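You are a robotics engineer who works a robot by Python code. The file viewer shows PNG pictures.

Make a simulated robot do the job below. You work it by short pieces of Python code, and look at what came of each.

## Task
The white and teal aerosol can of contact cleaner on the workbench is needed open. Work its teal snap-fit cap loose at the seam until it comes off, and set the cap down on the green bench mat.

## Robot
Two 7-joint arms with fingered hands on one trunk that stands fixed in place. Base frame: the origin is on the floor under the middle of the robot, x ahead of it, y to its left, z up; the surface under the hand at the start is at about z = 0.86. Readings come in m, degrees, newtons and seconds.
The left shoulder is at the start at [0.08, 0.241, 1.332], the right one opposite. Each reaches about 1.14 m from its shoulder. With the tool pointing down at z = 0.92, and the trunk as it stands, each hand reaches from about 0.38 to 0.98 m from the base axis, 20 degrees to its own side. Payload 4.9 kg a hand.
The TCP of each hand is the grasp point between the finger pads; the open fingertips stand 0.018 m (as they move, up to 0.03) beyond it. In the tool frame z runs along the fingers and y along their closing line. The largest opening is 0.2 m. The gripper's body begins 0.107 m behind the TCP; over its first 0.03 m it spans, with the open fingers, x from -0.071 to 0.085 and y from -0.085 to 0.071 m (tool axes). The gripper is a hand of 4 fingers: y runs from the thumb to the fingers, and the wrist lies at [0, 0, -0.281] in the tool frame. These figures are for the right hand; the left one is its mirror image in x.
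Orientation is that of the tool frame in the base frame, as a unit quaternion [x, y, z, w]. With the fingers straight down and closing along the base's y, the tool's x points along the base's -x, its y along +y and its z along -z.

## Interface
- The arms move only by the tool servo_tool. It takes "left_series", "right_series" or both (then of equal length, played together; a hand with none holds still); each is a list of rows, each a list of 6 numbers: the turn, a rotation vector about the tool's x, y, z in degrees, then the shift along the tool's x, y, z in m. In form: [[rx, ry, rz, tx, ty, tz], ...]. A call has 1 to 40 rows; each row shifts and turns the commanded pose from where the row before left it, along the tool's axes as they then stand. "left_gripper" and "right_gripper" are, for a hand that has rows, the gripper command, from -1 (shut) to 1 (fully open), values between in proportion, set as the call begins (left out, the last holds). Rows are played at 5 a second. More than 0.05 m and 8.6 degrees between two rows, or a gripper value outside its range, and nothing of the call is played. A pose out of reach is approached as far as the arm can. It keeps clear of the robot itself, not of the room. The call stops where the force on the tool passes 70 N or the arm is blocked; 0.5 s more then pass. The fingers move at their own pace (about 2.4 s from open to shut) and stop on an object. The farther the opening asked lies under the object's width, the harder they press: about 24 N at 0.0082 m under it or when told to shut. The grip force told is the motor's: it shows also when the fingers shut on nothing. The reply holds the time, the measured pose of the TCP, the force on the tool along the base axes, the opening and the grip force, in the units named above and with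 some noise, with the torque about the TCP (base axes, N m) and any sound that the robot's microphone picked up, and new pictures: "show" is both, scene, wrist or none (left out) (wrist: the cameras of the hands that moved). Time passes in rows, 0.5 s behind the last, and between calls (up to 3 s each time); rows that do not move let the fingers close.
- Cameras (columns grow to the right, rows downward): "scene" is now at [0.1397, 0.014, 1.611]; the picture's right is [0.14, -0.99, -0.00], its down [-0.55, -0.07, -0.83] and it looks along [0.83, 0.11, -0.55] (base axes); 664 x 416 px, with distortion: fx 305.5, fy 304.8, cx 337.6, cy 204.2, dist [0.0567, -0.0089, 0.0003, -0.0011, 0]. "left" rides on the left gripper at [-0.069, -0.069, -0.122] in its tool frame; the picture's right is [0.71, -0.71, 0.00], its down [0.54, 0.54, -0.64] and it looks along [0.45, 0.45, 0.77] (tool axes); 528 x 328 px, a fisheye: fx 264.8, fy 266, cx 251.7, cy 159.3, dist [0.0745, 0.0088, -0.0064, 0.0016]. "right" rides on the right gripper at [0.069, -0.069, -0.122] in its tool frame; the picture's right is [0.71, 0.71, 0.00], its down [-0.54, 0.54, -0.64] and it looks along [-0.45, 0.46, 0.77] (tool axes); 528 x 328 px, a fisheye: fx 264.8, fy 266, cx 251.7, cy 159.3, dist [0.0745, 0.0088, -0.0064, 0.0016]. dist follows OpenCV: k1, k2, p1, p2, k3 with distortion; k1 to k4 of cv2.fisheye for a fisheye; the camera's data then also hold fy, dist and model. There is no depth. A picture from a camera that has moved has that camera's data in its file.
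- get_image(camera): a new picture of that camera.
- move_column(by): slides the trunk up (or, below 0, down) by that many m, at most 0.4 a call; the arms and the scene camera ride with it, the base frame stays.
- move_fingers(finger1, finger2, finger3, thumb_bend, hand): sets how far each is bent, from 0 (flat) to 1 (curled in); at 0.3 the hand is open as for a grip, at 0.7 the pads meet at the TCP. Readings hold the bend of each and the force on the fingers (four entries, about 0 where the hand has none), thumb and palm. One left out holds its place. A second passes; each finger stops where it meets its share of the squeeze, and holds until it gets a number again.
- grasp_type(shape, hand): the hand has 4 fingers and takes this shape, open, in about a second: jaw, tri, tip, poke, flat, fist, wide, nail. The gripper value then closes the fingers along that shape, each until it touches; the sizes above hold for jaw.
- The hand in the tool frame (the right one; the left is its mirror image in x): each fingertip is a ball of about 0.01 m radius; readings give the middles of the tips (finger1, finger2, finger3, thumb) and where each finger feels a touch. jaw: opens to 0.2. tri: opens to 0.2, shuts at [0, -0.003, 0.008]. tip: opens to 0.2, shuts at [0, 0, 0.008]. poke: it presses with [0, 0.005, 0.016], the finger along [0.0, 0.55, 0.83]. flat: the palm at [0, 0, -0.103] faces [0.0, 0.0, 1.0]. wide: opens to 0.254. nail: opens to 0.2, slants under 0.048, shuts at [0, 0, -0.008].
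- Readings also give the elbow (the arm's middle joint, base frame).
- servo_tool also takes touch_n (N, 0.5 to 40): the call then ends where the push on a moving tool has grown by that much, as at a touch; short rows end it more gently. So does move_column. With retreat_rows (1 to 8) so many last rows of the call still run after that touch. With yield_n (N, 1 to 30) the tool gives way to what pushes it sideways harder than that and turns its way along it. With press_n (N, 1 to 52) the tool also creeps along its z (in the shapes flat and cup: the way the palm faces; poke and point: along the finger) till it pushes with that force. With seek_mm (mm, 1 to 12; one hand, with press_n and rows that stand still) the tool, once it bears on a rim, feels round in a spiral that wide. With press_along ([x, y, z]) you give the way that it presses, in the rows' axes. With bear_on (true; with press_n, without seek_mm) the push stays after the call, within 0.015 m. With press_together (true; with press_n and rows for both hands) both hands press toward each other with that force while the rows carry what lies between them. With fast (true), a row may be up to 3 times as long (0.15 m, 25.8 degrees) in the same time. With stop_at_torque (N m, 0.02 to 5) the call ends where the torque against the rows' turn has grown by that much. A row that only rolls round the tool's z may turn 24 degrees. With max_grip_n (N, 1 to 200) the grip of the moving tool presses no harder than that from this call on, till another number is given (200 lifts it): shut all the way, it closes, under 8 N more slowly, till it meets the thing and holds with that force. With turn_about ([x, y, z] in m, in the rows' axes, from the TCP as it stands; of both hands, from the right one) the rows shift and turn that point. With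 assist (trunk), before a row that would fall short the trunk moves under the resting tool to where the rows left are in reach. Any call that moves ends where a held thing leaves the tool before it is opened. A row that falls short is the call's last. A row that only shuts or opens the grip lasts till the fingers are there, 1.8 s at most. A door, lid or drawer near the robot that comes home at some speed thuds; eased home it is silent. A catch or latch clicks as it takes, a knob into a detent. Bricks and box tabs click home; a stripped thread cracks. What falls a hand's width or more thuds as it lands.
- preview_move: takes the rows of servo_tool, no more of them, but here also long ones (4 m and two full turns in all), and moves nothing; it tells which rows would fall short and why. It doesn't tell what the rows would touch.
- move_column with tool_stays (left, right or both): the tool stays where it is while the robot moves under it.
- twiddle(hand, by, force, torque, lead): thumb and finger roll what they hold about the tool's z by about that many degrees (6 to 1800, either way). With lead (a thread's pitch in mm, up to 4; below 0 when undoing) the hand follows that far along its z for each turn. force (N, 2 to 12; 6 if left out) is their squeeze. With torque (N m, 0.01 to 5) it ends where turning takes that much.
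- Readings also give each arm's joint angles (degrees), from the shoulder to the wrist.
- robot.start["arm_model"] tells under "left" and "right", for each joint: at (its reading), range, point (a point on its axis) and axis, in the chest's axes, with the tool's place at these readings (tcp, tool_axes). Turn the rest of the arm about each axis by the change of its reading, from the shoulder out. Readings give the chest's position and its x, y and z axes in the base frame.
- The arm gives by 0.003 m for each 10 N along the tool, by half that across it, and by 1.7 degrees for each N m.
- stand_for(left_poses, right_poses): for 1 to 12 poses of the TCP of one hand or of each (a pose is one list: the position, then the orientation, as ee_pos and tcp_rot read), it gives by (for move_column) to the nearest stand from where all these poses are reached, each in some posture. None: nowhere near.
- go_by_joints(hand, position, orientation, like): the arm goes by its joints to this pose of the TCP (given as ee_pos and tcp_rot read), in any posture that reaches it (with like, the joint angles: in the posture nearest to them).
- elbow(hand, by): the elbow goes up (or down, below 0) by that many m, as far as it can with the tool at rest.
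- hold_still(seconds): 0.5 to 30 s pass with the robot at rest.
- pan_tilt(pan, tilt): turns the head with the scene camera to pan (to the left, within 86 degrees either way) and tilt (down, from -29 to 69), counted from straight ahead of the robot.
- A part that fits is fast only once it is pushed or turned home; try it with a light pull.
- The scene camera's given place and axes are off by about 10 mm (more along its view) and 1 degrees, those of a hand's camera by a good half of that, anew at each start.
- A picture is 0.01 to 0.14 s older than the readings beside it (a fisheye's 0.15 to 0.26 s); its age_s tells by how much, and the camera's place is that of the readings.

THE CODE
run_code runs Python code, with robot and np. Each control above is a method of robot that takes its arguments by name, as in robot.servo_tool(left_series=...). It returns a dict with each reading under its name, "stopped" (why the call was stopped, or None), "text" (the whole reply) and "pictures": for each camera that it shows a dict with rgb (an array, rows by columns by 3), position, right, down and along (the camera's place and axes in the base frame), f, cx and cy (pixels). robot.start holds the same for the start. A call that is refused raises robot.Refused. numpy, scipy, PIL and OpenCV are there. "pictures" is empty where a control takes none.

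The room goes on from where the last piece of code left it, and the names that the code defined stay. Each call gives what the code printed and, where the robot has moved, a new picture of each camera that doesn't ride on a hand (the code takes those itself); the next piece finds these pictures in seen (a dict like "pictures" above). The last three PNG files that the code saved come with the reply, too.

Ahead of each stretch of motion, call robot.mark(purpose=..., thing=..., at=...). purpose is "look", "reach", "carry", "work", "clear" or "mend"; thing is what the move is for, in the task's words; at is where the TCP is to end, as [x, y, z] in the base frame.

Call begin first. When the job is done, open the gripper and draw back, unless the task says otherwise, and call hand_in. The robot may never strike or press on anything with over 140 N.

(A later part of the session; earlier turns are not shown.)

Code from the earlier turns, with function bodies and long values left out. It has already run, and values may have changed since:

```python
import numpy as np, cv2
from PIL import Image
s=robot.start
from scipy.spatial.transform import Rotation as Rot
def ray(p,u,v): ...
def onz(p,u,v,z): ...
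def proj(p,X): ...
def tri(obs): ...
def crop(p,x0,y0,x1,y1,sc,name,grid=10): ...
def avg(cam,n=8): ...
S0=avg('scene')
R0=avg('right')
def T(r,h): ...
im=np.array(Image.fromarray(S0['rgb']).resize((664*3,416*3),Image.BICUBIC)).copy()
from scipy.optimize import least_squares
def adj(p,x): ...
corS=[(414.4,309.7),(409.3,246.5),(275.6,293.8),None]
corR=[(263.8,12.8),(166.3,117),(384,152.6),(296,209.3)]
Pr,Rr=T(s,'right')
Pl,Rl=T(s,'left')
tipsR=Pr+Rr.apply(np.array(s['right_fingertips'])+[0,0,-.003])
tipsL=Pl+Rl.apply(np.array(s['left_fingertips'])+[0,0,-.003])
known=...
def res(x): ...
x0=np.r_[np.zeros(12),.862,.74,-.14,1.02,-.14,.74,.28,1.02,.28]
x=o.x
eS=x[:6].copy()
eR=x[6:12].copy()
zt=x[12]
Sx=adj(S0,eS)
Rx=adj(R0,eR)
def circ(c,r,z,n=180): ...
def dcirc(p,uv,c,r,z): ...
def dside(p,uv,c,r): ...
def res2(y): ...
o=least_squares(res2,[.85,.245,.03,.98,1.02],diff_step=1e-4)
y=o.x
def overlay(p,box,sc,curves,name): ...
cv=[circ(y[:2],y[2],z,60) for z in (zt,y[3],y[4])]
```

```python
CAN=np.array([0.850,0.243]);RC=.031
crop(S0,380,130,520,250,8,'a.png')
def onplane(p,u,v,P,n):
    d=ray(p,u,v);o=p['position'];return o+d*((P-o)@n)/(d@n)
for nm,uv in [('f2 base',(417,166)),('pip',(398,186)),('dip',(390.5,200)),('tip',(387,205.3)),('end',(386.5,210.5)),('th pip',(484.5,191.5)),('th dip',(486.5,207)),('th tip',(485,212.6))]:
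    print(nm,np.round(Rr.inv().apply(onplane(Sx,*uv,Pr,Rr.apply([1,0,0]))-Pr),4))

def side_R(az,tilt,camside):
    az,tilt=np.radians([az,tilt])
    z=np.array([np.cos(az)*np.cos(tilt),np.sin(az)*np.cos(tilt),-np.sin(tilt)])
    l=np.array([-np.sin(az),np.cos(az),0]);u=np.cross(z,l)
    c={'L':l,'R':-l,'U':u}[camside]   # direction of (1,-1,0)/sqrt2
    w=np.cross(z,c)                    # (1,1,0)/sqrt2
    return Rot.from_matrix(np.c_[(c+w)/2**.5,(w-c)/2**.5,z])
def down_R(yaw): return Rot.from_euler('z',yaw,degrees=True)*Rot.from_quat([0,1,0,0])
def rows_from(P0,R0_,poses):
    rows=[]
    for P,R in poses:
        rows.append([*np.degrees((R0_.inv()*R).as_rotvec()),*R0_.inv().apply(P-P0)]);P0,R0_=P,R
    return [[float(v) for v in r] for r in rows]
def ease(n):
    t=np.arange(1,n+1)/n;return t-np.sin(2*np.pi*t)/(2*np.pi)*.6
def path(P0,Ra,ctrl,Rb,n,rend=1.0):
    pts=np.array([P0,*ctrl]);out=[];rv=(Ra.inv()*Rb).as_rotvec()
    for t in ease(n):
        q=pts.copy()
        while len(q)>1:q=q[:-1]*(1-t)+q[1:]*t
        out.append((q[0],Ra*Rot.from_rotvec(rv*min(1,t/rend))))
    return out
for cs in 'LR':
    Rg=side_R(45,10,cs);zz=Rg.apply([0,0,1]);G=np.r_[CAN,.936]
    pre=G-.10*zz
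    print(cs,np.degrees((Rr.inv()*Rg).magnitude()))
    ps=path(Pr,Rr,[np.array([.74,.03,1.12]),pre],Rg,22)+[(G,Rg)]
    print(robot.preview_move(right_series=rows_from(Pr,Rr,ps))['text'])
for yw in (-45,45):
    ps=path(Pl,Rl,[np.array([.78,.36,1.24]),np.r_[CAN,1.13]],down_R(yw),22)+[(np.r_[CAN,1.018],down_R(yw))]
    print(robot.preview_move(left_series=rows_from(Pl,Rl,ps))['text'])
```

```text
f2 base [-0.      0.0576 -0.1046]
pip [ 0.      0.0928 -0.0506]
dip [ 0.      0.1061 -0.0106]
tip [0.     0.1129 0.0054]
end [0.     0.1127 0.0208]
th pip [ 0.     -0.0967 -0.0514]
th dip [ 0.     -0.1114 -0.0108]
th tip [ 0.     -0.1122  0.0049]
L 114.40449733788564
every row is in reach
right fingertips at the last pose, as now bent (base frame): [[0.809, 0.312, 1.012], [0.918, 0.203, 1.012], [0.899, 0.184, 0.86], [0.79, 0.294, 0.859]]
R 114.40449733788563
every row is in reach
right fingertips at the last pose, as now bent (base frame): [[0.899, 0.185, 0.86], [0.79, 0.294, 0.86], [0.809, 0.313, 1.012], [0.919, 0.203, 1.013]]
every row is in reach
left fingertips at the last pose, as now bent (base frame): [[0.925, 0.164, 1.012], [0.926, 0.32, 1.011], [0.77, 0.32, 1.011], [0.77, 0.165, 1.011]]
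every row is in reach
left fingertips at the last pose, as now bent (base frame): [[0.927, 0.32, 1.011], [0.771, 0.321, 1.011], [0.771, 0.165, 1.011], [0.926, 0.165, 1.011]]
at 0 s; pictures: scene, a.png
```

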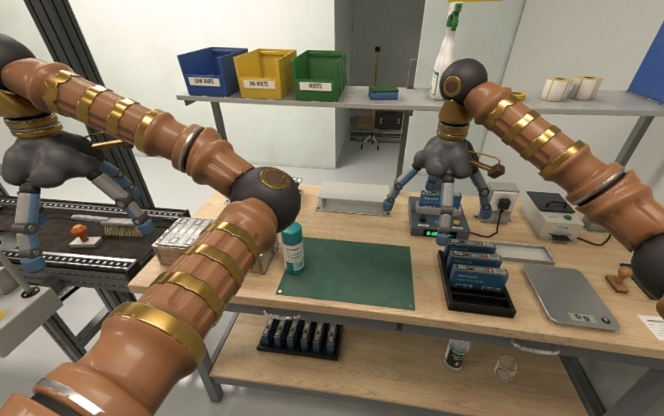

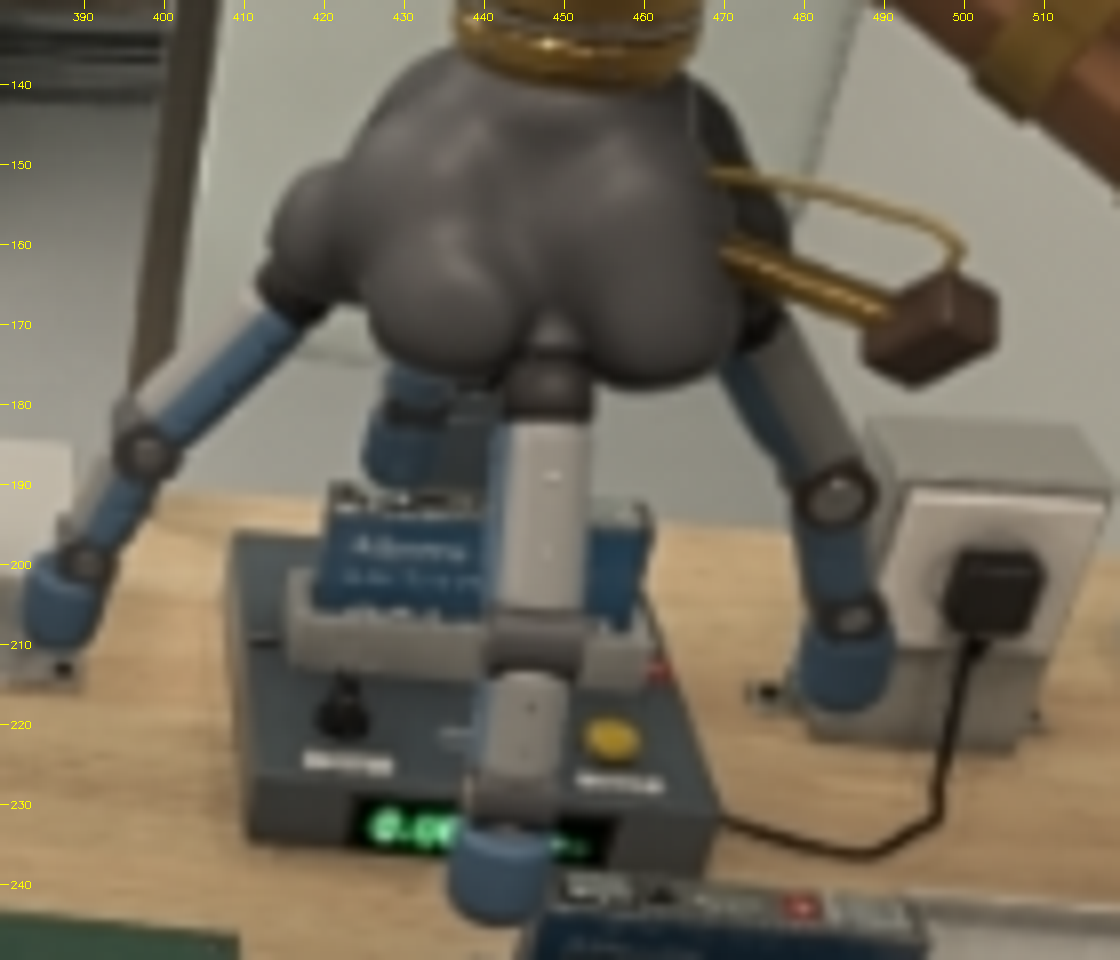

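```python
def brief(r,hs=('left','right')):
    print('t',r.get('time_s'),'stopped',r['stopped'])
    for k,v in r.items():
        if k in('text','pictures','stopped','time_s'):continue
        if any(k.startswith(h) for h in hs) or not k.startswith(('left','right','chest','head','trunk')): print(' ',k,v)
Rg=side_R(45,11,'L');zz=Rg.apply([0,0,1]);G=np.r_[CAN,.937]
pre=G-.095*zz+[0,0,.004]
RL=down_R(-45);preL=np.r_[CAN,1.115]
pr=path(Pr,Rr,[np.array([.75,-.06,1.15]),pre-.07*zz+[0,0,.02],pre],Rg,24)
pl=path(Pl,Rl,[np.array([.70,.42,1.24]),preL+[-.02,.02,.08],preL],RL,24)
rr=rows_from(Pr,Rr,pr);rl=rows_from(Pl,Rl,pl)
for q in (rr,rl):
    q=np.array(q);print(np.linalg.norm(q[:,:3],axis=1).max(),np.linalg.norm(q[:,3:],axis=1).max())
pv=robot.preview_move(left_series=rl,right_series=rr);print(pv['text'])
if 'every row is in reach' in pv['text'] and 'short' not in pv['text']:
    robot.mark(purpose='reach',thing='aerosol can of contact cleaner (body with the right hand, cap with the left)',at=[float(v) for v in pre])
    r=robot.servo_tool(left_series=rl,right_series=rr,left_gripper=0.05,right_gripper=0.3)
    print(r['text'])
    cL=(preL.copy(),RL);cR=(pre.copy(),Rg)
    S1=avg('scene');R1=avg('right');L1=avg('left')
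    crop(R1,0,0,528,328,2,'a.png',50);crop(L1,0,0,528,328,2,'b.png',50);crop(S1,180,100,440,330,4,'c.png',20)
```

```text
7.558645712431596 0.03233072706421951
2.994808898732731 0.03352325274889052
every row is in reach
left fingertips at the last pose, as now bent (base frame): [[0.926, 0.164, 1.108], [0.926, 0.32, 1.108], [0.771, 0.32, 1.108], [0.77, 0.165, 1.108]]
right fingertips at the last pose, as now bent (base frame): [[0.744, 0.247, 1.035], [0.853, 0.138, 1.035], [0.832, 0.117, 0.883], [0.723, 0.227, 0.883]]
time_s: 6.0
left_ee_pos: [0.8482, 0.243, 1.1165]
left_tcp_rot: [0.383, 0.924, 0.0, 0.0]
left_wrist_force: [-0.2, -0.1, -0.3]
left_wrist_torque: [-0.02, -0.03, -0.04]
left_gripper_width: 0.1042
left_grasp_force: 0.0
left_shape: jaw
left_bend: [0.49, 0.49, 0.49, 0.49]
left_finger forces: [0.0, 0.0, 0.0, 0.1, 0.0, 0.0]
left_fingertips: [[-0.0626, -0.0001, 0.0077], [0.0002, 0.0622, 0.0081], [0.0615, 0.0006, 0.0081], [0.0004, -0.062, 0.0087]]
left_joint angles: [-31.7, 94.0, 87.0, 66.7, -92.2, -94.2, 9.9]
left_elbow: [0.4811, 0.042, 1.3671]
right_ee_pos: [0.7813, 0.1762, 0.9612]
right_tcp_rot: [0.544, 0.545, 0.637, -0.001]
right_wrist_force: [0.4, -0.1, 0.5]
right_wrist_torque: [0.0, 0.02, 0.01]
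right_gripper_width: 0.1291
right_grasp_force: 0.1
right_shape: jaw
right_bend: [0.44, 0.44, 0.44, 0.44]
right_finger forces: [0.1, 0.0, 0.0, 0.0, 0.0, 0.0]
right_fingertips: [[0.0741, -0.0002, 0.0079], [-0.001, 0.0734, 0.0082], [-0.0744, -0.0007, 0.008], [0.0002, -0.0747, 0.0083]]
right_joint angles: [21.4, 22.4, -58.8, 96.4, 27.2, -28.3, 37.8]
right_elbow: [0.2728, -0.2767, 0.9289]
left joints allow a turn about the tool's z of: [180.0, -160.0]
right joints allow a turn about the tool's z of: [160.0, -360.0]
trunk travel left (down, up): [-0.35, 0.49]
chest position: [0.007, -0.0007, 1.3363]
chest axes: [[1.0, 0.0, -0.005], [0.0, 1.0, 0.0001], [0.005, -0.0001, 1.0]]
head pan, tilt: [7.8, 33.1]
at 6 s; pictures: scene, a.png, b.png, c.png
```

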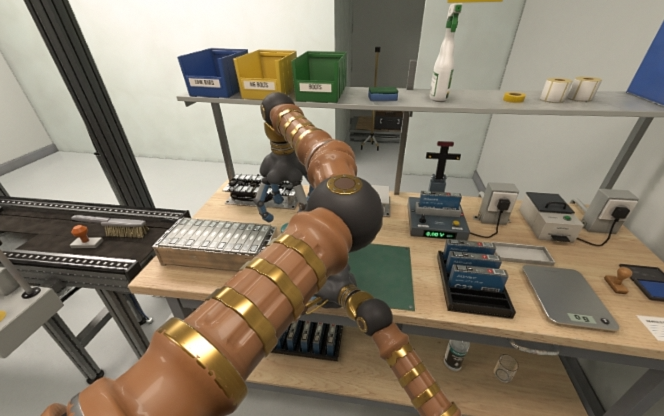

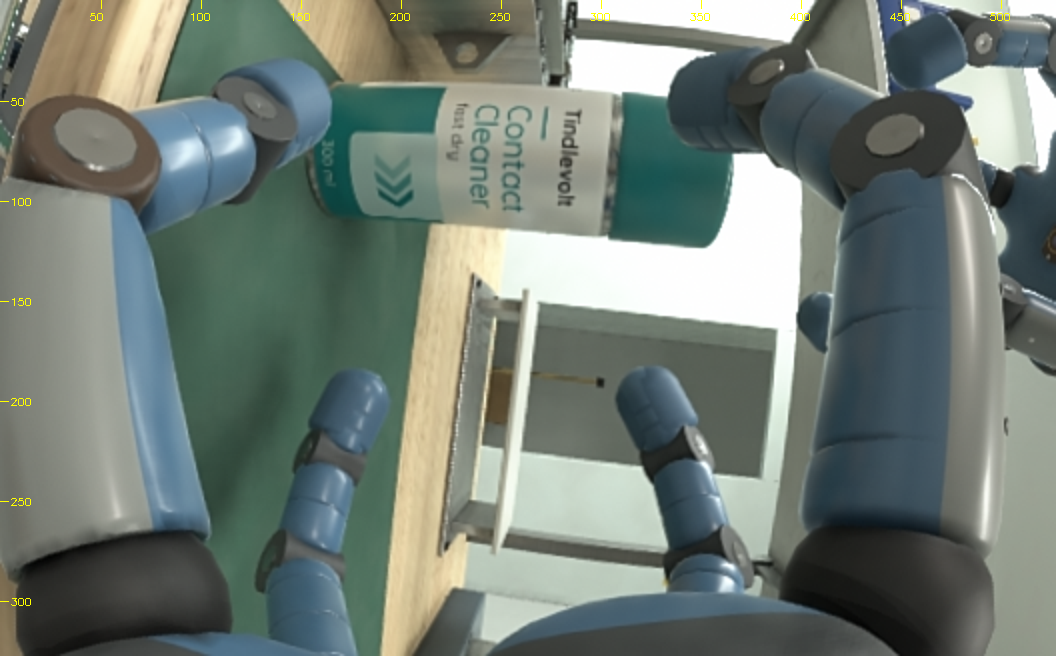

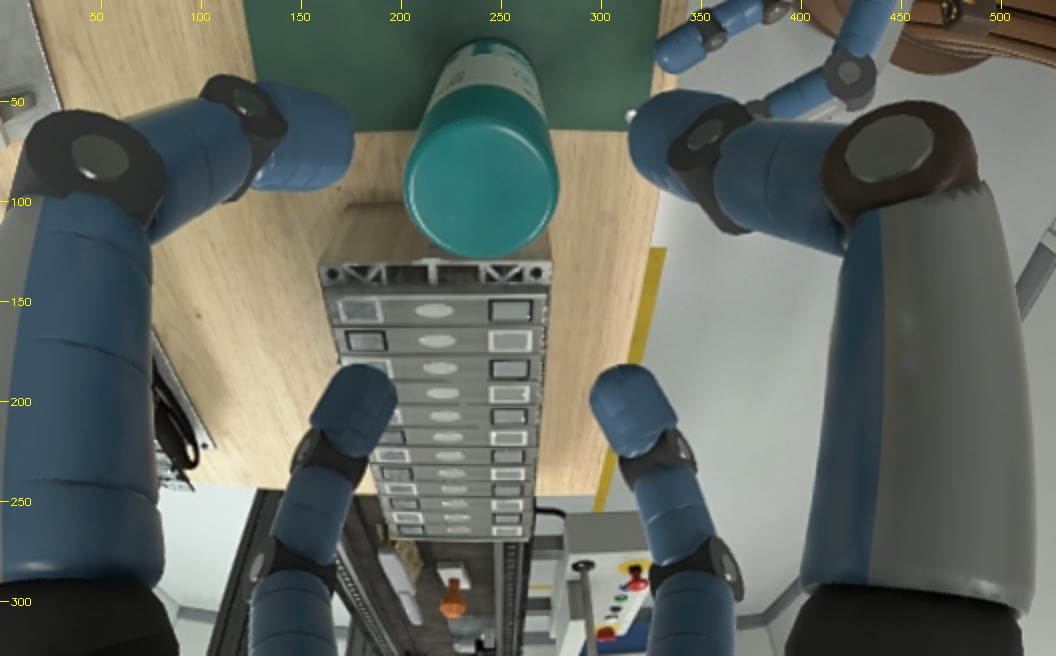

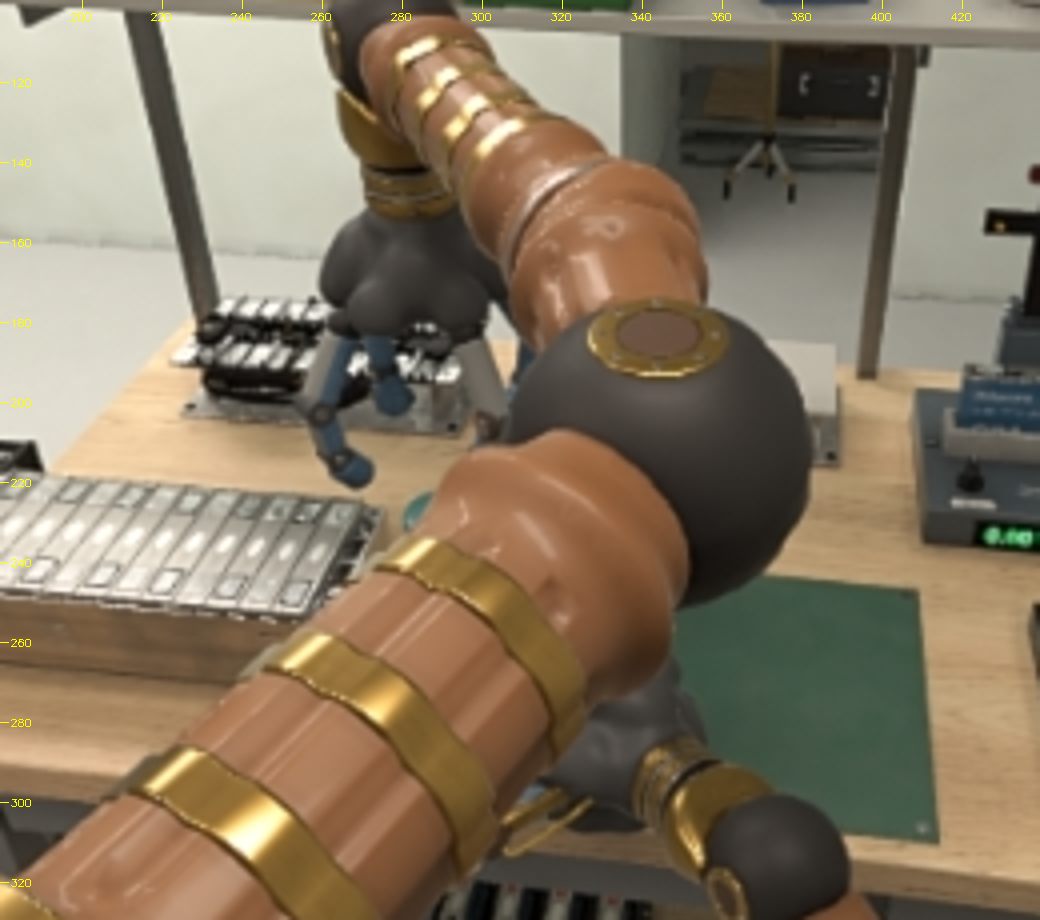

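```python
r1=r
crop(R1,140,25,380,200,5,'a.png',10);crop(L1,140,5,345,235,5,'b.png',10)
for h,p in (('left',L1),('right',R1)):
    P,R=T(r,h);print(h,np.round(proj(p,P+R.apply(r[h+'_fingertips'])),1),p['position'])
print(proj(L1,[[.737,.2747,.862],[*CAN,1.034]]))
Pq,Rq=T(r,'right');print(proj(L1,Pq+Rq.apply(r['right_fingertips'])))
Pq,Rq=T(r,'left');print(proj(R1,Pq+Rq.apply(r['left_fingertips'])))
cv=[circ(CAN,RC,z,90) for z in (.862,.991,1.034)]
R1x=adj(R1,eR)
overlay(R1x,(140,25,380,140),5,cv,'c.png')
```

```text
left [[165.8  78.3]
 [190.  193.6]
 [309.1 193.5]
 [332.4  78.7]] [0.847  0.1461 1.2379]
right [[353.9  62.7]
 [320.6 199.3]
 [182.7 199. ]
 [152.5  61.4]] [0.628  0.1589 0.9832]
[[325.89712586  62.40539182]
 [248.07526654  91.49848942]]
[[350.90967385  65.99928268]
 [272.238665   -25.82600576]
 [279.06923263 -40.00979023]
 [336.74989025  27.38032096]]
[[411.30970699 160.78645667]
 [413.08794403  79.65740123]
 [456.74446663  40.56254419]
 [461.8811563  148.14579789]]
at 6 s; pictures: a.png, b.png, c.png
```

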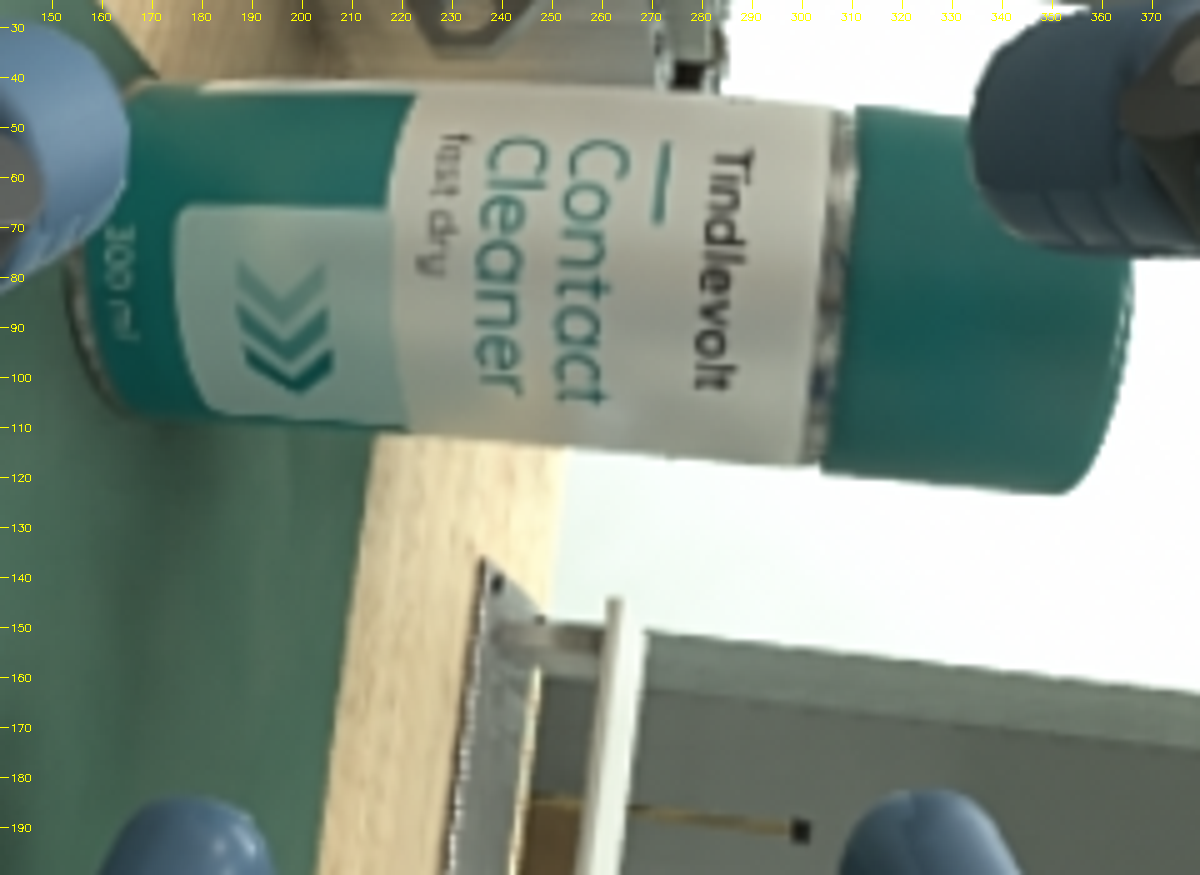

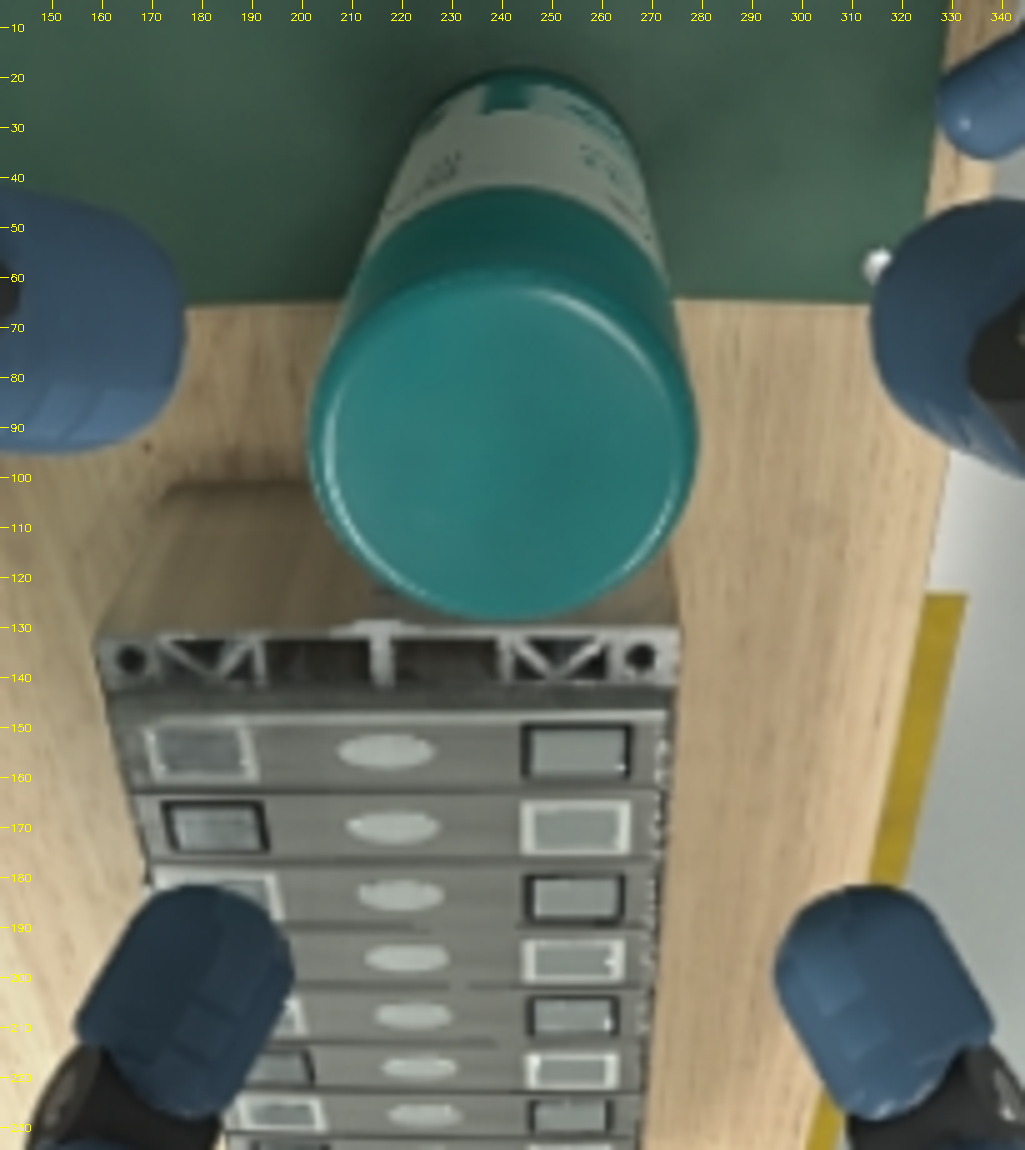

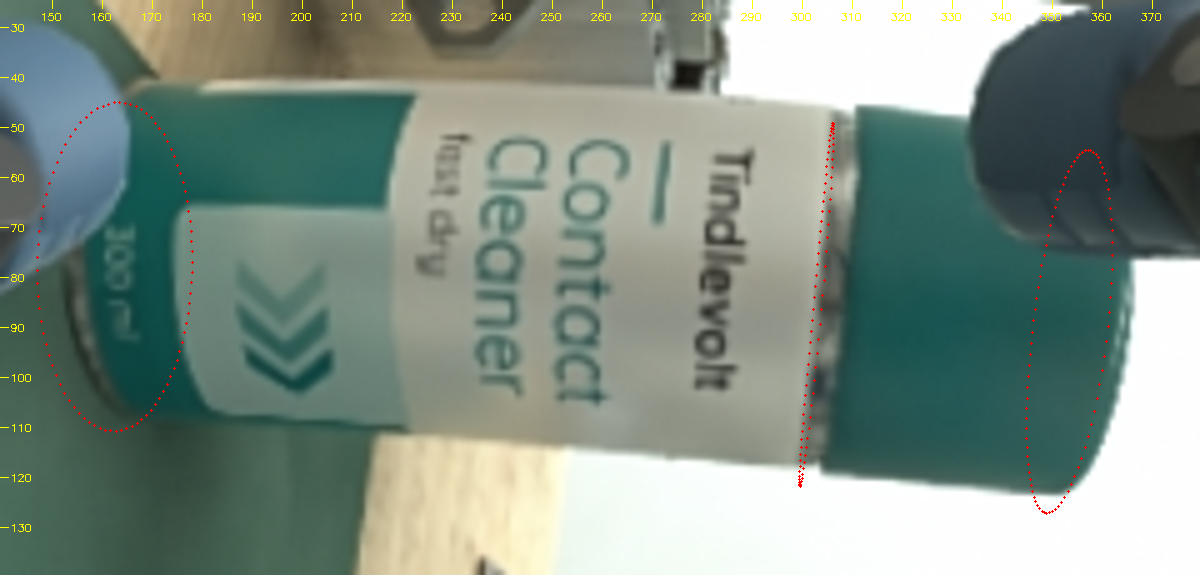

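```python
def tipsW(r,h,rad):
    P,R=T(r,h);sg=1 if h=='right' else -1
    return P+R.apply([[sg*rad,0,.008],[0,rad,.008],[-sg*rad,0,.008],[0,-rad,.008]])
tL=tipsW(r1,'left',.0622);tR=tipsW(r1,'right',.0744)
def dball(p,uv,X,rb):
    d=ray(p,*uv);v=X-p['position'];return (np.linalg.norm(np.cross(d,v))-rb)*265/np.linalg.norm(v)
def dc(p,uv,c,r,z):
    d=ray(p,*uv);o=p['position'];t=np.linspace(0,2*np.pi,721)
    q=proj(p,circ(c,r,z,721));dd=np.linalg.norm(q-uv,axis=1);i=dd[:-1].argmin()
    tg=q[(i+1)%720]-q[(i-1)%720];tg/=np.linalg.norm(tg);e=np.array(uv)-q[i];return tg[0]*e[1]-tg[1]*e[0]
def res3(x):
    base=res(x[:21]);eL=x[21:27];c=x[27:29];rb,rc,zs,ztop,rt1,rt2=x[29:35];z=x[12]
    Sx=adj(S0,x[:6]);Rx=adj(R0,x[6:12]);Ry=adj(R1,x[6:12]);Ly=adj(L1,eL)
    o=[*base,*(eL[:3]/np.radians(.45)),*(eL[3:]/.005),(rt1-.012)/.002,(rt2-.012)/.002]
    for uv in [(282.6,243),(284.6,262),(302.3,239),(303.9,260)]: o.append(dside(Sx,uv,c,rb)/.7)
    for uv in [(329.5,184),(335,200),(356,176),(364.5,196)]: o.append(dside(Rx,uv,c,rb)/.7)
    for uv in [(200,40.5),(300,46),(200,110),(298,117.5)]: o.append(dside(Ry,uv,c,rb)/1)
    for uv in [(312,45.5),(330,47.5),(305,119),(348,123.3)]: o.append(dside(Ry,uv,c,rc)/1)
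    for uv in [(205.3,75),(276.5,72)]: o.append(dside(Ly,uv,c,rc)/.7)
    o+=[dc(Ry,(152.7,80),c,rb,z),dc(Ry,(308.5,80),c,rc,zs),dc(Ry,(365.5,85),c,rc-.002,ztop),dc(Ly,(243.5,18),c,rb,z),dc(Ly,(242.5,41.7),c,rc,zs),dc(Ly,(240,128.3),c,rc-.001,ztop-.001),dc(Ly,(202,93),c,rc,ztop-.002),dc(Ly,(279.3,93),c,rc,ztop-.002)]
    o+=[dc(Sx,(294,275),c,rb,z),dc(Sx,(295,221.3),c,rc-.002,ztop)]
    for uv,i in [((177,69),0),((314,69),3)]:o.append(dball(Ly,uv,tL[i],rt1)/1)
    for uv,i in [((198.3,198),1),((179,181.5),1),((294.7,198),2),((313,181.5),2)]:o.append(dball(Ly,uv,tL[i],rt2)/1.5)
    for uv,i in [((165.5,53),3),((333.5,51),0)]:o.append(dball(Ry,uv,tR[i],rt1)/1)
    for uv,i in [((194,197),2),((178,184),2),((307.7,197),1),((326,182.3),1)]:o.append(dball(Ry,uv,tR[i],rt2)/1.5)
    # mat edge in left picture
    for uv in [(190,65.5),(300,64.7)]: o.append((onz(Ly,*uv,z)[1]-(x[18]+x[20])/2)/.0015)
    o.append((onz(Ly,326,38,z)[0]-x[17])/.0015)
    return np.array(o)
x0=np.r_[x,np.zeros(6),CAN,.03,.031,.993,1.036,.012,.012]
o=least_squares(res3,x0,x_scale=.01);X=o.x
print(np.round(o.fun,1));print('S',np.degrees(X[:3]),X[3:6],'\nR',np.degrees(X[6:9]),X[9:12],'\nL',np.degrees(X[21:24]),X[24:27],'\nmat',X[12:21],'\ncan',X[27:])
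print(np.sqrt(np.diag(np.linalg.inv(o.jac.T@o.jac)))[27:])
```

```text
[ 0.1  0.2 -0.   1.1  0.7  0.1 -0.8  0.4  1.8  0.2  0.4  0.8  0.2  1.4
 -0.   0.3  0.6 -0.3 -0.4  0.  -0.1 -1.2 -0.4  0.4  0.1 -0.2 -0.6  0.4
 -0.5  1.5  0.4  0.   0.8 -0.5  0.2 -0.1  0.9 -1.2  1.   1.2 -0.4  0.1
  0.8  0.4  1.1 -0.  -0.3  0.4  0.1  1.4 -1.  -0.8 -0.8 -0.2 -0.1 -0.2
  0.9 -0.3  0.4  0.9  0.7 -1.1  0.2 -0.5 -0.2 -0.5 -0.4 -0.8  0.4  0.4
 -0.3 -0.1  0.2  0.   0.3  0.8 -0.7 -0.8 -0.2 -0.3 -0.  -0.3 -0.4  0.5
  0.1  0.4  0.1 -0.1 -0.2 -0.7  0.5 -0.6  0.9  0.4 -0.1]
S [ 0.10225489  0.14039148 -0.00867686] [0.00750785 0.00508841 0.00145615] 
R [-0.36341395  0.1682663   0.79022586] [0.00107741 0.00218241 0.00392029] 
L [ 4.76744917e-01 -4.81061530e-05 -1.35027459e-01] [0.00219319 0.00057517 0.00681731] 
mat [ 0.8626464   0.73977374 -0.13866341  1.01693595 -0.13968925  0.74173376
  0.27874269  1.01901231  0.27847244] 
can [0.85395963 0.24566093 0.0317335  0.03231773 0.99266637 1.03717011
 0.0100279  0.01032988]
[0.00066012 0.00064279 0.00033931 0.00033069 0.00086536 0.0009253
 0.00049128 0.00052651]
at 6 s; pictures: none, as the robot has not moved
```

```python
CAN=X[27:29].copy();eR=X[6:12].copy();eL=X[21:27].copy();eS=X[:6].copy();ZM=X[12];ZS=X[31];ZT=X[32]
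Ry=adj(R1,eR);Ly=adj(L1,eL)
P,R=T(r1,'right')
for nm,uv,n in [('f3 pip',(150,283),[0,1,0]),('f3 dip',(165,230),[0,1,0]),('f2 pip',(353,282),[1,0,0]),('f2 dip',(338,226),[1,0,0])]:
    print(nm,np.round(R.inv().apply(onplane(Ry,*uv,P,R.apply(n))-P),4))
for nm,uv,n,off in [('th pip',(47,68),[1,0,0],.011),('f1 pip',(447,66),[0,1,0],-.011)]:
    print(nm,np.round(R.inv().apply(onplane(Ry,*uv,P+R.apply(n)*off,R.apply(n))-P),4))
P,R=T(r1,'left')
for nm,uv,n in [('pip',(147,285),[1,0,0]),('dip',(165,228),[1,0,0]),('pip',(347,285),[0,1,0]),('dip',(328,228),[0,1,0])]:
    print(nm,np.round(R.inv().apply(onplane(Ly,*uv,P,R.apply(n))-P),4))
```

```text
f3 pip [-0.0917  0.     -0.055 ]
f3 dip [-0.0872  0.     -0.0158]
f2 pip [-0.      0.088  -0.0573]
f2 dip [-0.      0.0872 -0.0144]
th pip [ 0.011  -0.092  -0.0571]
f1 pip [ 0.0903 -0.011  -0.057 ]
pip [-0.      0.086  -0.0522]
dip [-0.      0.0805 -0.0108]
pip [ 0.0888  0.     -0.0506]
dip [ 0.0796  0.     -0.0106]
at 6 s; pictures: none, as the robot has not moved
```

```python
def line(P0,Ra,P1,Rb,n):
    return rows_from(P0,Ra,path(P0,Ra,[np.array(P1)],Rb,n))
def state():
    return r
hd=np.array([np.cos(np.pi/4),np.sin(np.pi/4),0])
G=np.r_[CAN,.937]-.005*hd
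Pr1,Rr1=T(r,'right');Pl1,Rl1=T(r,'left')
rr=line(Pr1,Rr1,G,Rg,8);rl=line(Pl1,Rl1,np.r_[CAN,1.066],RL,8)
pv=robot.preview_move(left_series=rl,right_series=rr);print(pv['text'])
robot.mark(purpose='reach',thing='body of the aerosol can, to hold it',at=[float(v) for v in G])
r=robot.servo_tool(left_series=rl,right_series=rr,left_gripper=-0.08)
print(r['text'])
R2=avg('right',4);L2=avg('left',4)
crop(R2,0,0,528,328,2,'a.png',50);crop(L2,0,0,528,328,2,'b.png',50)
```

```text
every row is in reach
left fingertips at the last pose, as now bent (base frame): [[0.897, 0.201, 1.058], [0.898, 0.289, 1.058], [0.81, 0.289, 1.058], [0.81, 0.201, 1.058]]
right fingertips at the last pose, as now bent (base frame): [[0.827, 0.292, 0.986], [0.901, 0.218, 0.986], [0.887, 0.204, 0.883], [0.813, 0.278, 0.882]]
time_s: 8.1
left_ee_pos: [0.8545, 0.2449, 1.0667]
left_tcp_rot: [0.383, 0.924, 0.0, 0.0]
left_wrist_force: [-0.2, -0.5, 0.3]
left_wrist_torque: [0.02, -0.01, -0.01]
left_gripper_width: 0.0919
left_grasp_force: 0.0
left_shape: jaw
left_bend: [0.52, 0.52, 0.52, 0.52]
left_finger forces: [0.1, 0.0, 0.1, 0.0, 0.0, 0.0]
left_fingertips: [[-0.0565, -0.0009, 0.008], [-0.0008, 0.0562, 0.0074], [0.056, -0.0004, 0.0078], [-0.0002, -0.0567, 0.008]]
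left_joint angles: [-31.2, 91.1, 89.2, 65.9, -90.4, -91.1, 10.3]
left_elbow: [0.4845, 0.0464, 1.3416]
right_ee_pos: [0.8511, 0.2399, 0.9362]
right_tcp_rot: [0.546, 0.547, 0.635, 0.002]
right_wrist_force: [-0.4, -0.5, -0.4]
right_wrist_torque: [0.0, 0.0, 0.01]
right_gripper_width: 0.1291
right_grasp_force: 0.1
right_shape: jaw
right_bend: [0.44, 0.44, 0.44, 0.44]
right_finger forces: [0.0, 0.1, 0.0, 0.1, 0.0, 0.0]
right_fingertips: [[0.0741, -0.0002, 0.0079], [-0.001, 0.0734, 0.0082], [-0.0744, -0.0007, 0.008], [0.0002, -0.0747, 0.0083]]
right_joint angles: [5.3, 32.6, -51.1, 77.5, 24.8, -19.5, 45.0]
right_elbow: [0.3435, -0.2299, 0.9695]
left joints allow a turn about the tool's z of: [180.0, -160.0]
right joints allow a turn about the tool's z of: [240.0, -360.0]
trunk travel left (down, up): [-0.35, 0.49]
chest position: [0.0078, 0.0013, 1.3323]
chest axes: [[1.0, 0.0, -0.0056], [0.0, 1.0, -0.0002], [0.0056, 0.0002, 1.0]]
head pan, tilt: [7.8, 33.1]
at 8 s; pictures: scene, a.png, b.png
```

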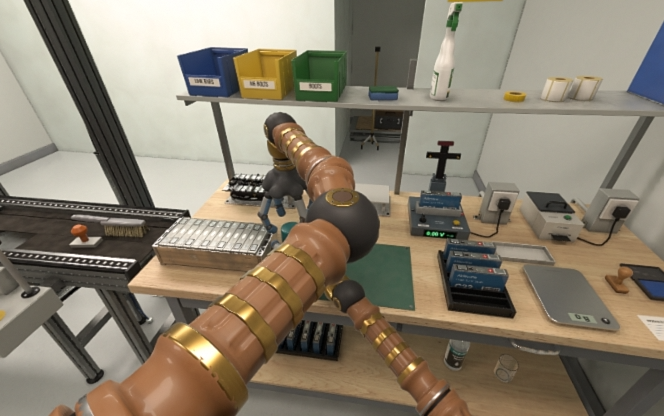

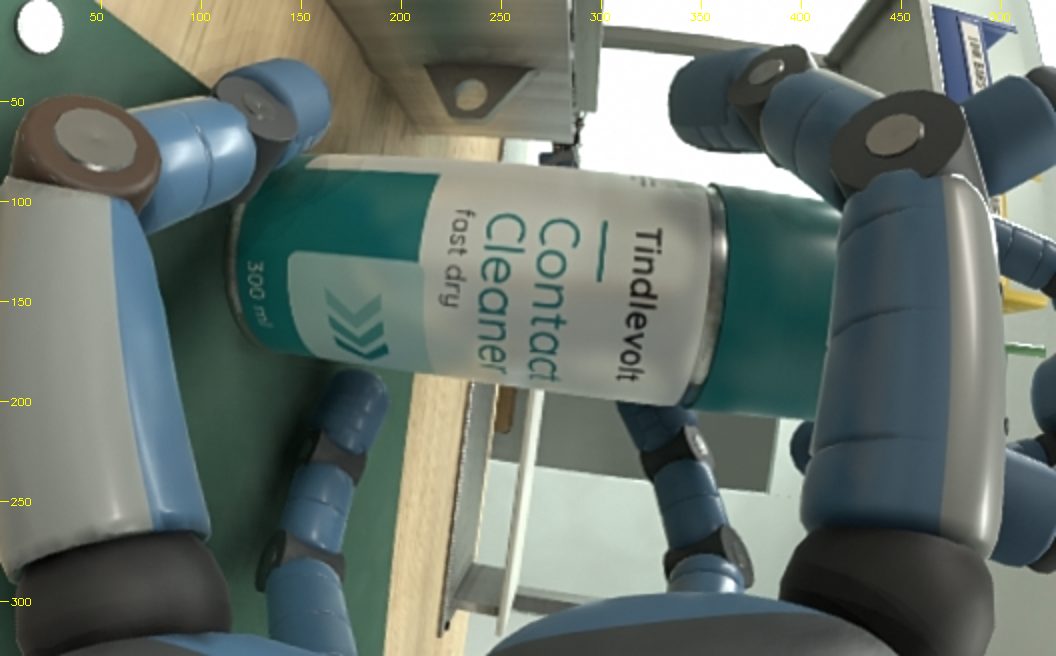

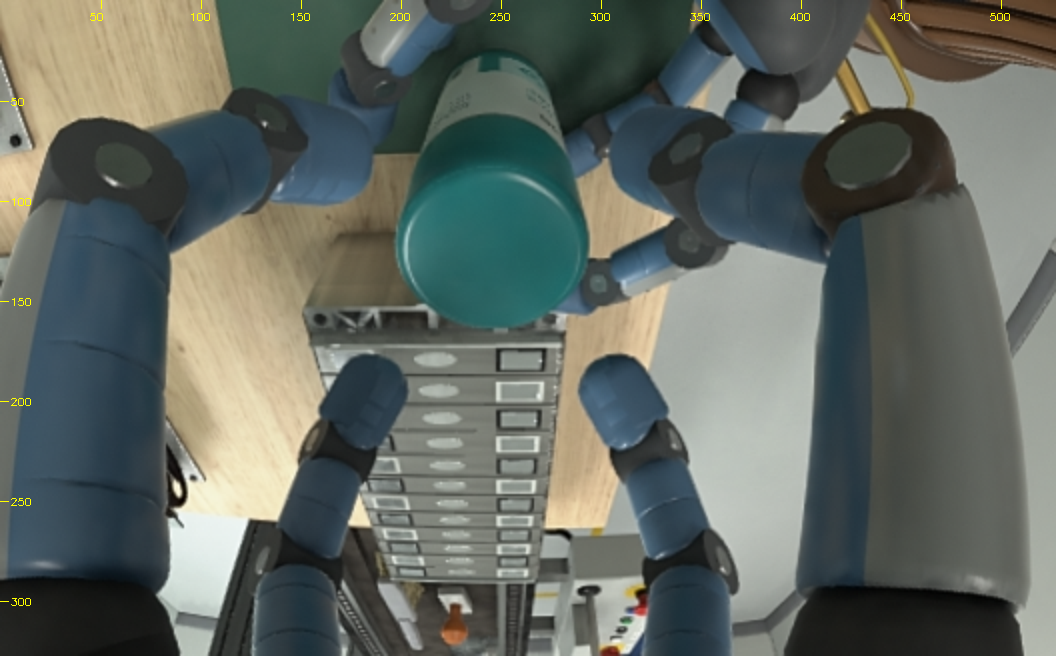

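```python
Ry=adj(R2,eR);Ly=adj(L2,eL)
overlay(Ry,(100,40,440,230),3,[circ(CAN,.032,z,90) for z in (ZM,ZS,ZT)],'c.png')
Pr2,Rr2=T(r,'right')
d=G-Pr2; d[2]=0; print(d)
d=np.array([-.001,.0015,0])
rr=rows_from(Pr2,Rr2,[(Pr2+d,Rr2)])+[[0]*6]*4
robot.mark(purpose='reach',thing='body of the aerosol can, to hold it',at=[float(v) for v in G])
r=robot.servo_tool(right_series=rr,right_gripper=-1)
print(r['text'])
R3=avg('right',4);L3=avg('left',4)
crop(R3,0,0,528,328,2,'a.png',50);crop(L3,0,0,528,328,2,'b.png',50)
```

```text
[-0.00067591  0.0022254   0.        ]
time_s: 9.5
left_ee_pos: [0.8544, 0.2449, 1.0671]
left_tcp_rot: [0.383, 0.924, 0.0, 0.0]
left_wrist_force: [-0.2, 0.0, -0.4]
left_mean force: [-0.24, -0.06, -0.04]
left_wrist_torque: [0.0, 0.0, -0.03]
left_gripper_width: 0.0919
left_grasp_force: 0.1
left_shape: jaw
left_bend: [0.52, 0.52, 0.52, 0.52]
left_finger forces: [0.0, 0.0, 0.0, 0.0, 0.0, 0.0]
left_fingertips: [[-0.0565, -0.0009, 0.008], [-0.0008, 0.0562, 0.0074], [0.056, -0.0004, 0.0078], [-0.0002, -0.0567, 0.008]]
left_joint angles: [-31.2, 91.1, 89.2, 65.9, -90.4, -91.1, 10.3]
left_elbow: [0.4845, 0.0464, 1.3416]
right_ee_pos: [0.8504, 0.2435, 0.9354]
right_tcp_rot: [0.547, 0.547, 0.634, 0.001]
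right_wrist_force: [-1.0, 0.8, -0.1]
right_mean force: [-0.13, 0.11, 0.12]
right_wrist_torque: [-0.02, 0.0, 0.01]
right_gripper_width: 0.0959
right_grasp_force: 1.3
right_shape: jaw
right_bend: [0.51, 0.51, 0.51, 0.51]
right_finger forces: [0.9, 0.6, 1.0, 0.1, 0.9, 0.0]
right_fingertips: [[0.0573, 0.0001, 0.008], [0.0001, 0.0568, 0.008], [-0.0571, -0.0001, 0.008], [0.0004, -0.059, 0.0093]]
right_touch: [[0.0507, 0.0046, 0.0046], [0.0061, 0.0501, 0.0067], [-0.0507, -0.0066, 0.0093], [-0.0063, -0.0525, 0.0115]]
right_joint angles: [4.9, 32.5, -50.8, 77.4, 24.5, -19.5, 45.1]
right_elbow: [0.346, -0.232, 0.9697]
right joints allow a turn about the tool's z of: [240.0, -360.0]
trunk travel left (down, up): [-0.35, 0.49]
chest position: [0.0076, 0.0013, 1.3323]
chest axes: [[1.0, 0.0001, -0.0055], [-0.0001, 1.0, -0.0002], [0.0055, 0.0002, 1.0]]
head pan, tilt: [7.8, 33.1]
at 9 s; pictures: scene, c.png, a.png, b.png
```

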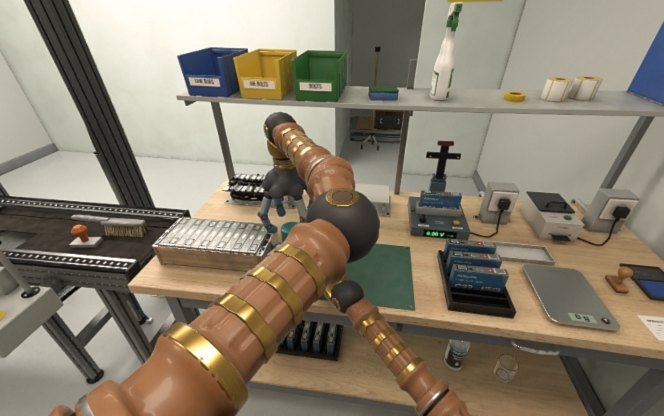

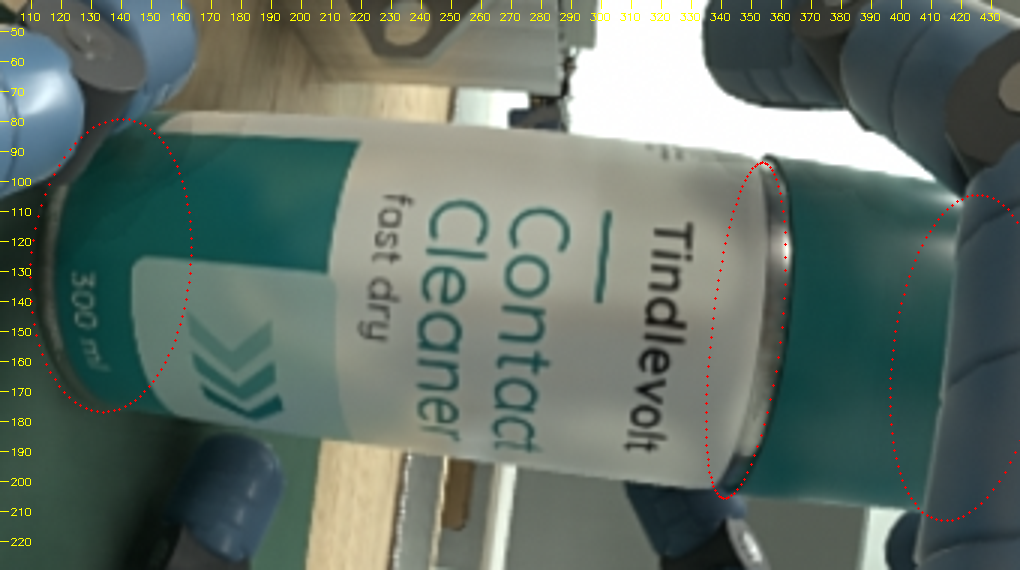

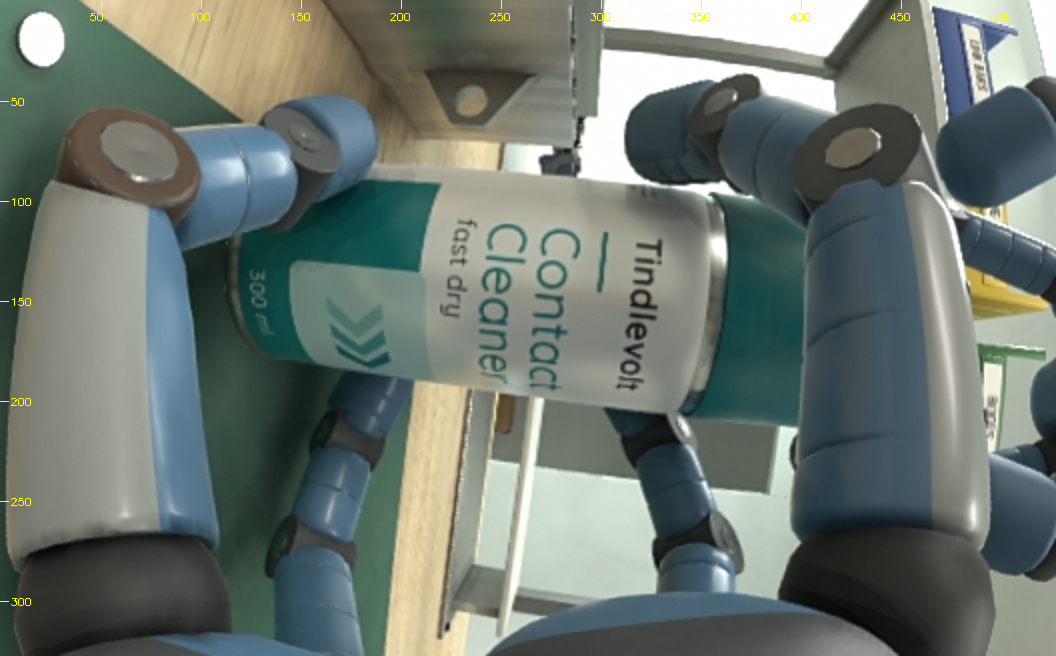

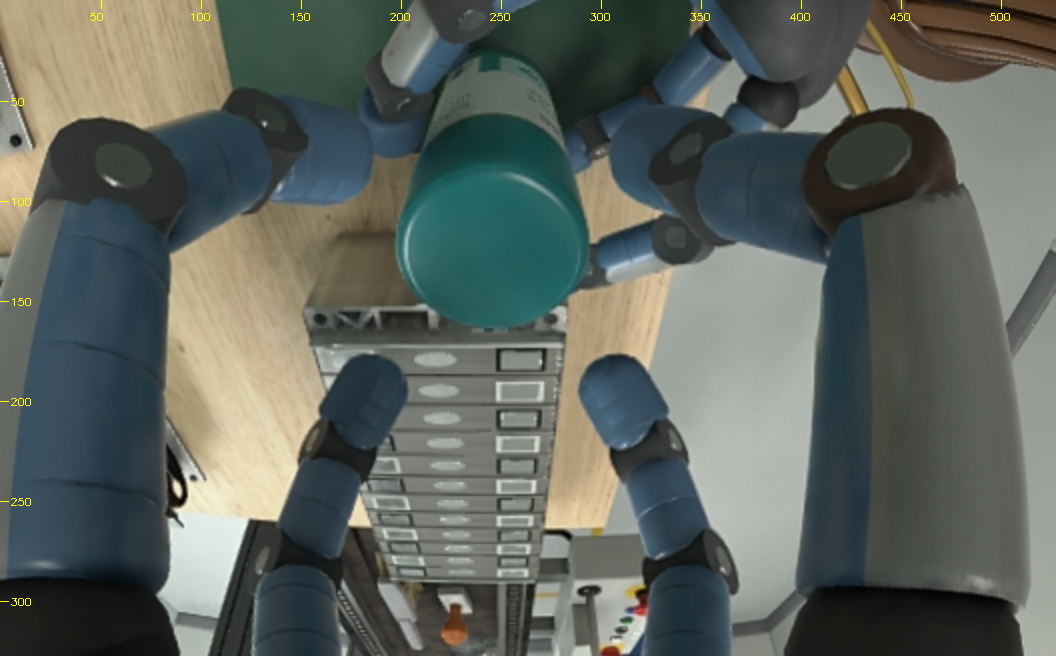

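```python
KEYS=['ee_pos','tcp_rot','wrist_force','mean force','wrist_torque','gripper_width','grasp_force','finger forces','fingertips','touch']
def brief(r):
    print('t',r.get('time_s'),'stopped',r['stopped'])
    for h in ('left','right'):
        print(h,'; '.join(f"{k} {r[h+'_'+k]}" for k in KEYS if h+'_'+k in r))
    for k,v in r.items():
        if not k.startswith(('left','right','chest','head','trunk','text','pictures','stopped','time_s')):print(k,v)
Pl2,Rl2=T(r,'left')
GL=np.r_[CAN,1.022]
rl=line(Pl2,Rl2,GL,RL,6)
pv=robot.preview_move(left_series=rl);print(pv['text'])
robot.mark(purpose='reach',thing='teal snap-fit cap',at=[float(v) for v in GL])
r=robot.servo_tool(left_series=rl,left_gripper=-0.15,touch_n=5)
brief(r)
R4=avg('right',4);L4=avg('left',4)
crop(R4,0,0,528,328,2,'a.png',50);crop(L4,0,0,528,328,2,'b.png',50)
```

```text
every row is in reach
left fingertips at the last pose, as now bent (base frame): [[0.893, 0.206, 1.013], [0.893, 0.285, 1.013], [0.814, 0.285, 1.013], [0.814, 0.206, 1.013]]
t 10.8 stopped stopped in row 3 (left hand): the force on the tool changed by as much as was asked; the commanded pose now lies on the row's line, as far along as the tool got
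left ee_pos [0.8526, 0.245, 1.0569]; tcp_rot [0.383, 0.924, -0.003, -0.001]; wrist_force [-0.9, -1.0, 1.0]; wrist_torque [-0.07, 0.1, 0.03]; gripper_width 0.0855; grasp_force 0.0; finger forces [0.0, 0.0, 0.0, 0.0, 2.1, 0.1]; fingertips [[-0.0522, 0.0009, 0.0079], [0.0001, 0.0515, 0.0078], [0.0521, 0.0001, 0.0078], [-0.0003, -0.054, 0.0087]]; touch [None, None, None, [-0.0022, -0.0528, 0.0169]]
right ee_pos [0.8495, 0.2411, 0.9364]; tcp_rot [0.55, 0.548, 0.631, 0.001]; wrist_force [0.1, -1.0, 3.2]; wrist_torque [-0.29, 0.12, -0.01]; gripper_width 0.0835; grasp_force 24.0; finger forces [8.0, 5.0, 28.9, 0.0, 26.4, 0.1]; fingertips [[0.0389, -0.0004, 0.0036], [-0.0018, 0.0372, 0.0027], [-0.0478, 0.0101, 0.0044], [-0.0003, -0.051, 0.0059]]; touch [[0.0319, -0.0006, -0.0006], [-0.0002, 0.0312, -0.0006], [-0.0443, 0.0049, 0.0056], [-0.0032, -0.0448, 0.0068]]
at 11 s; pictures: scene, a.png, b.png
```

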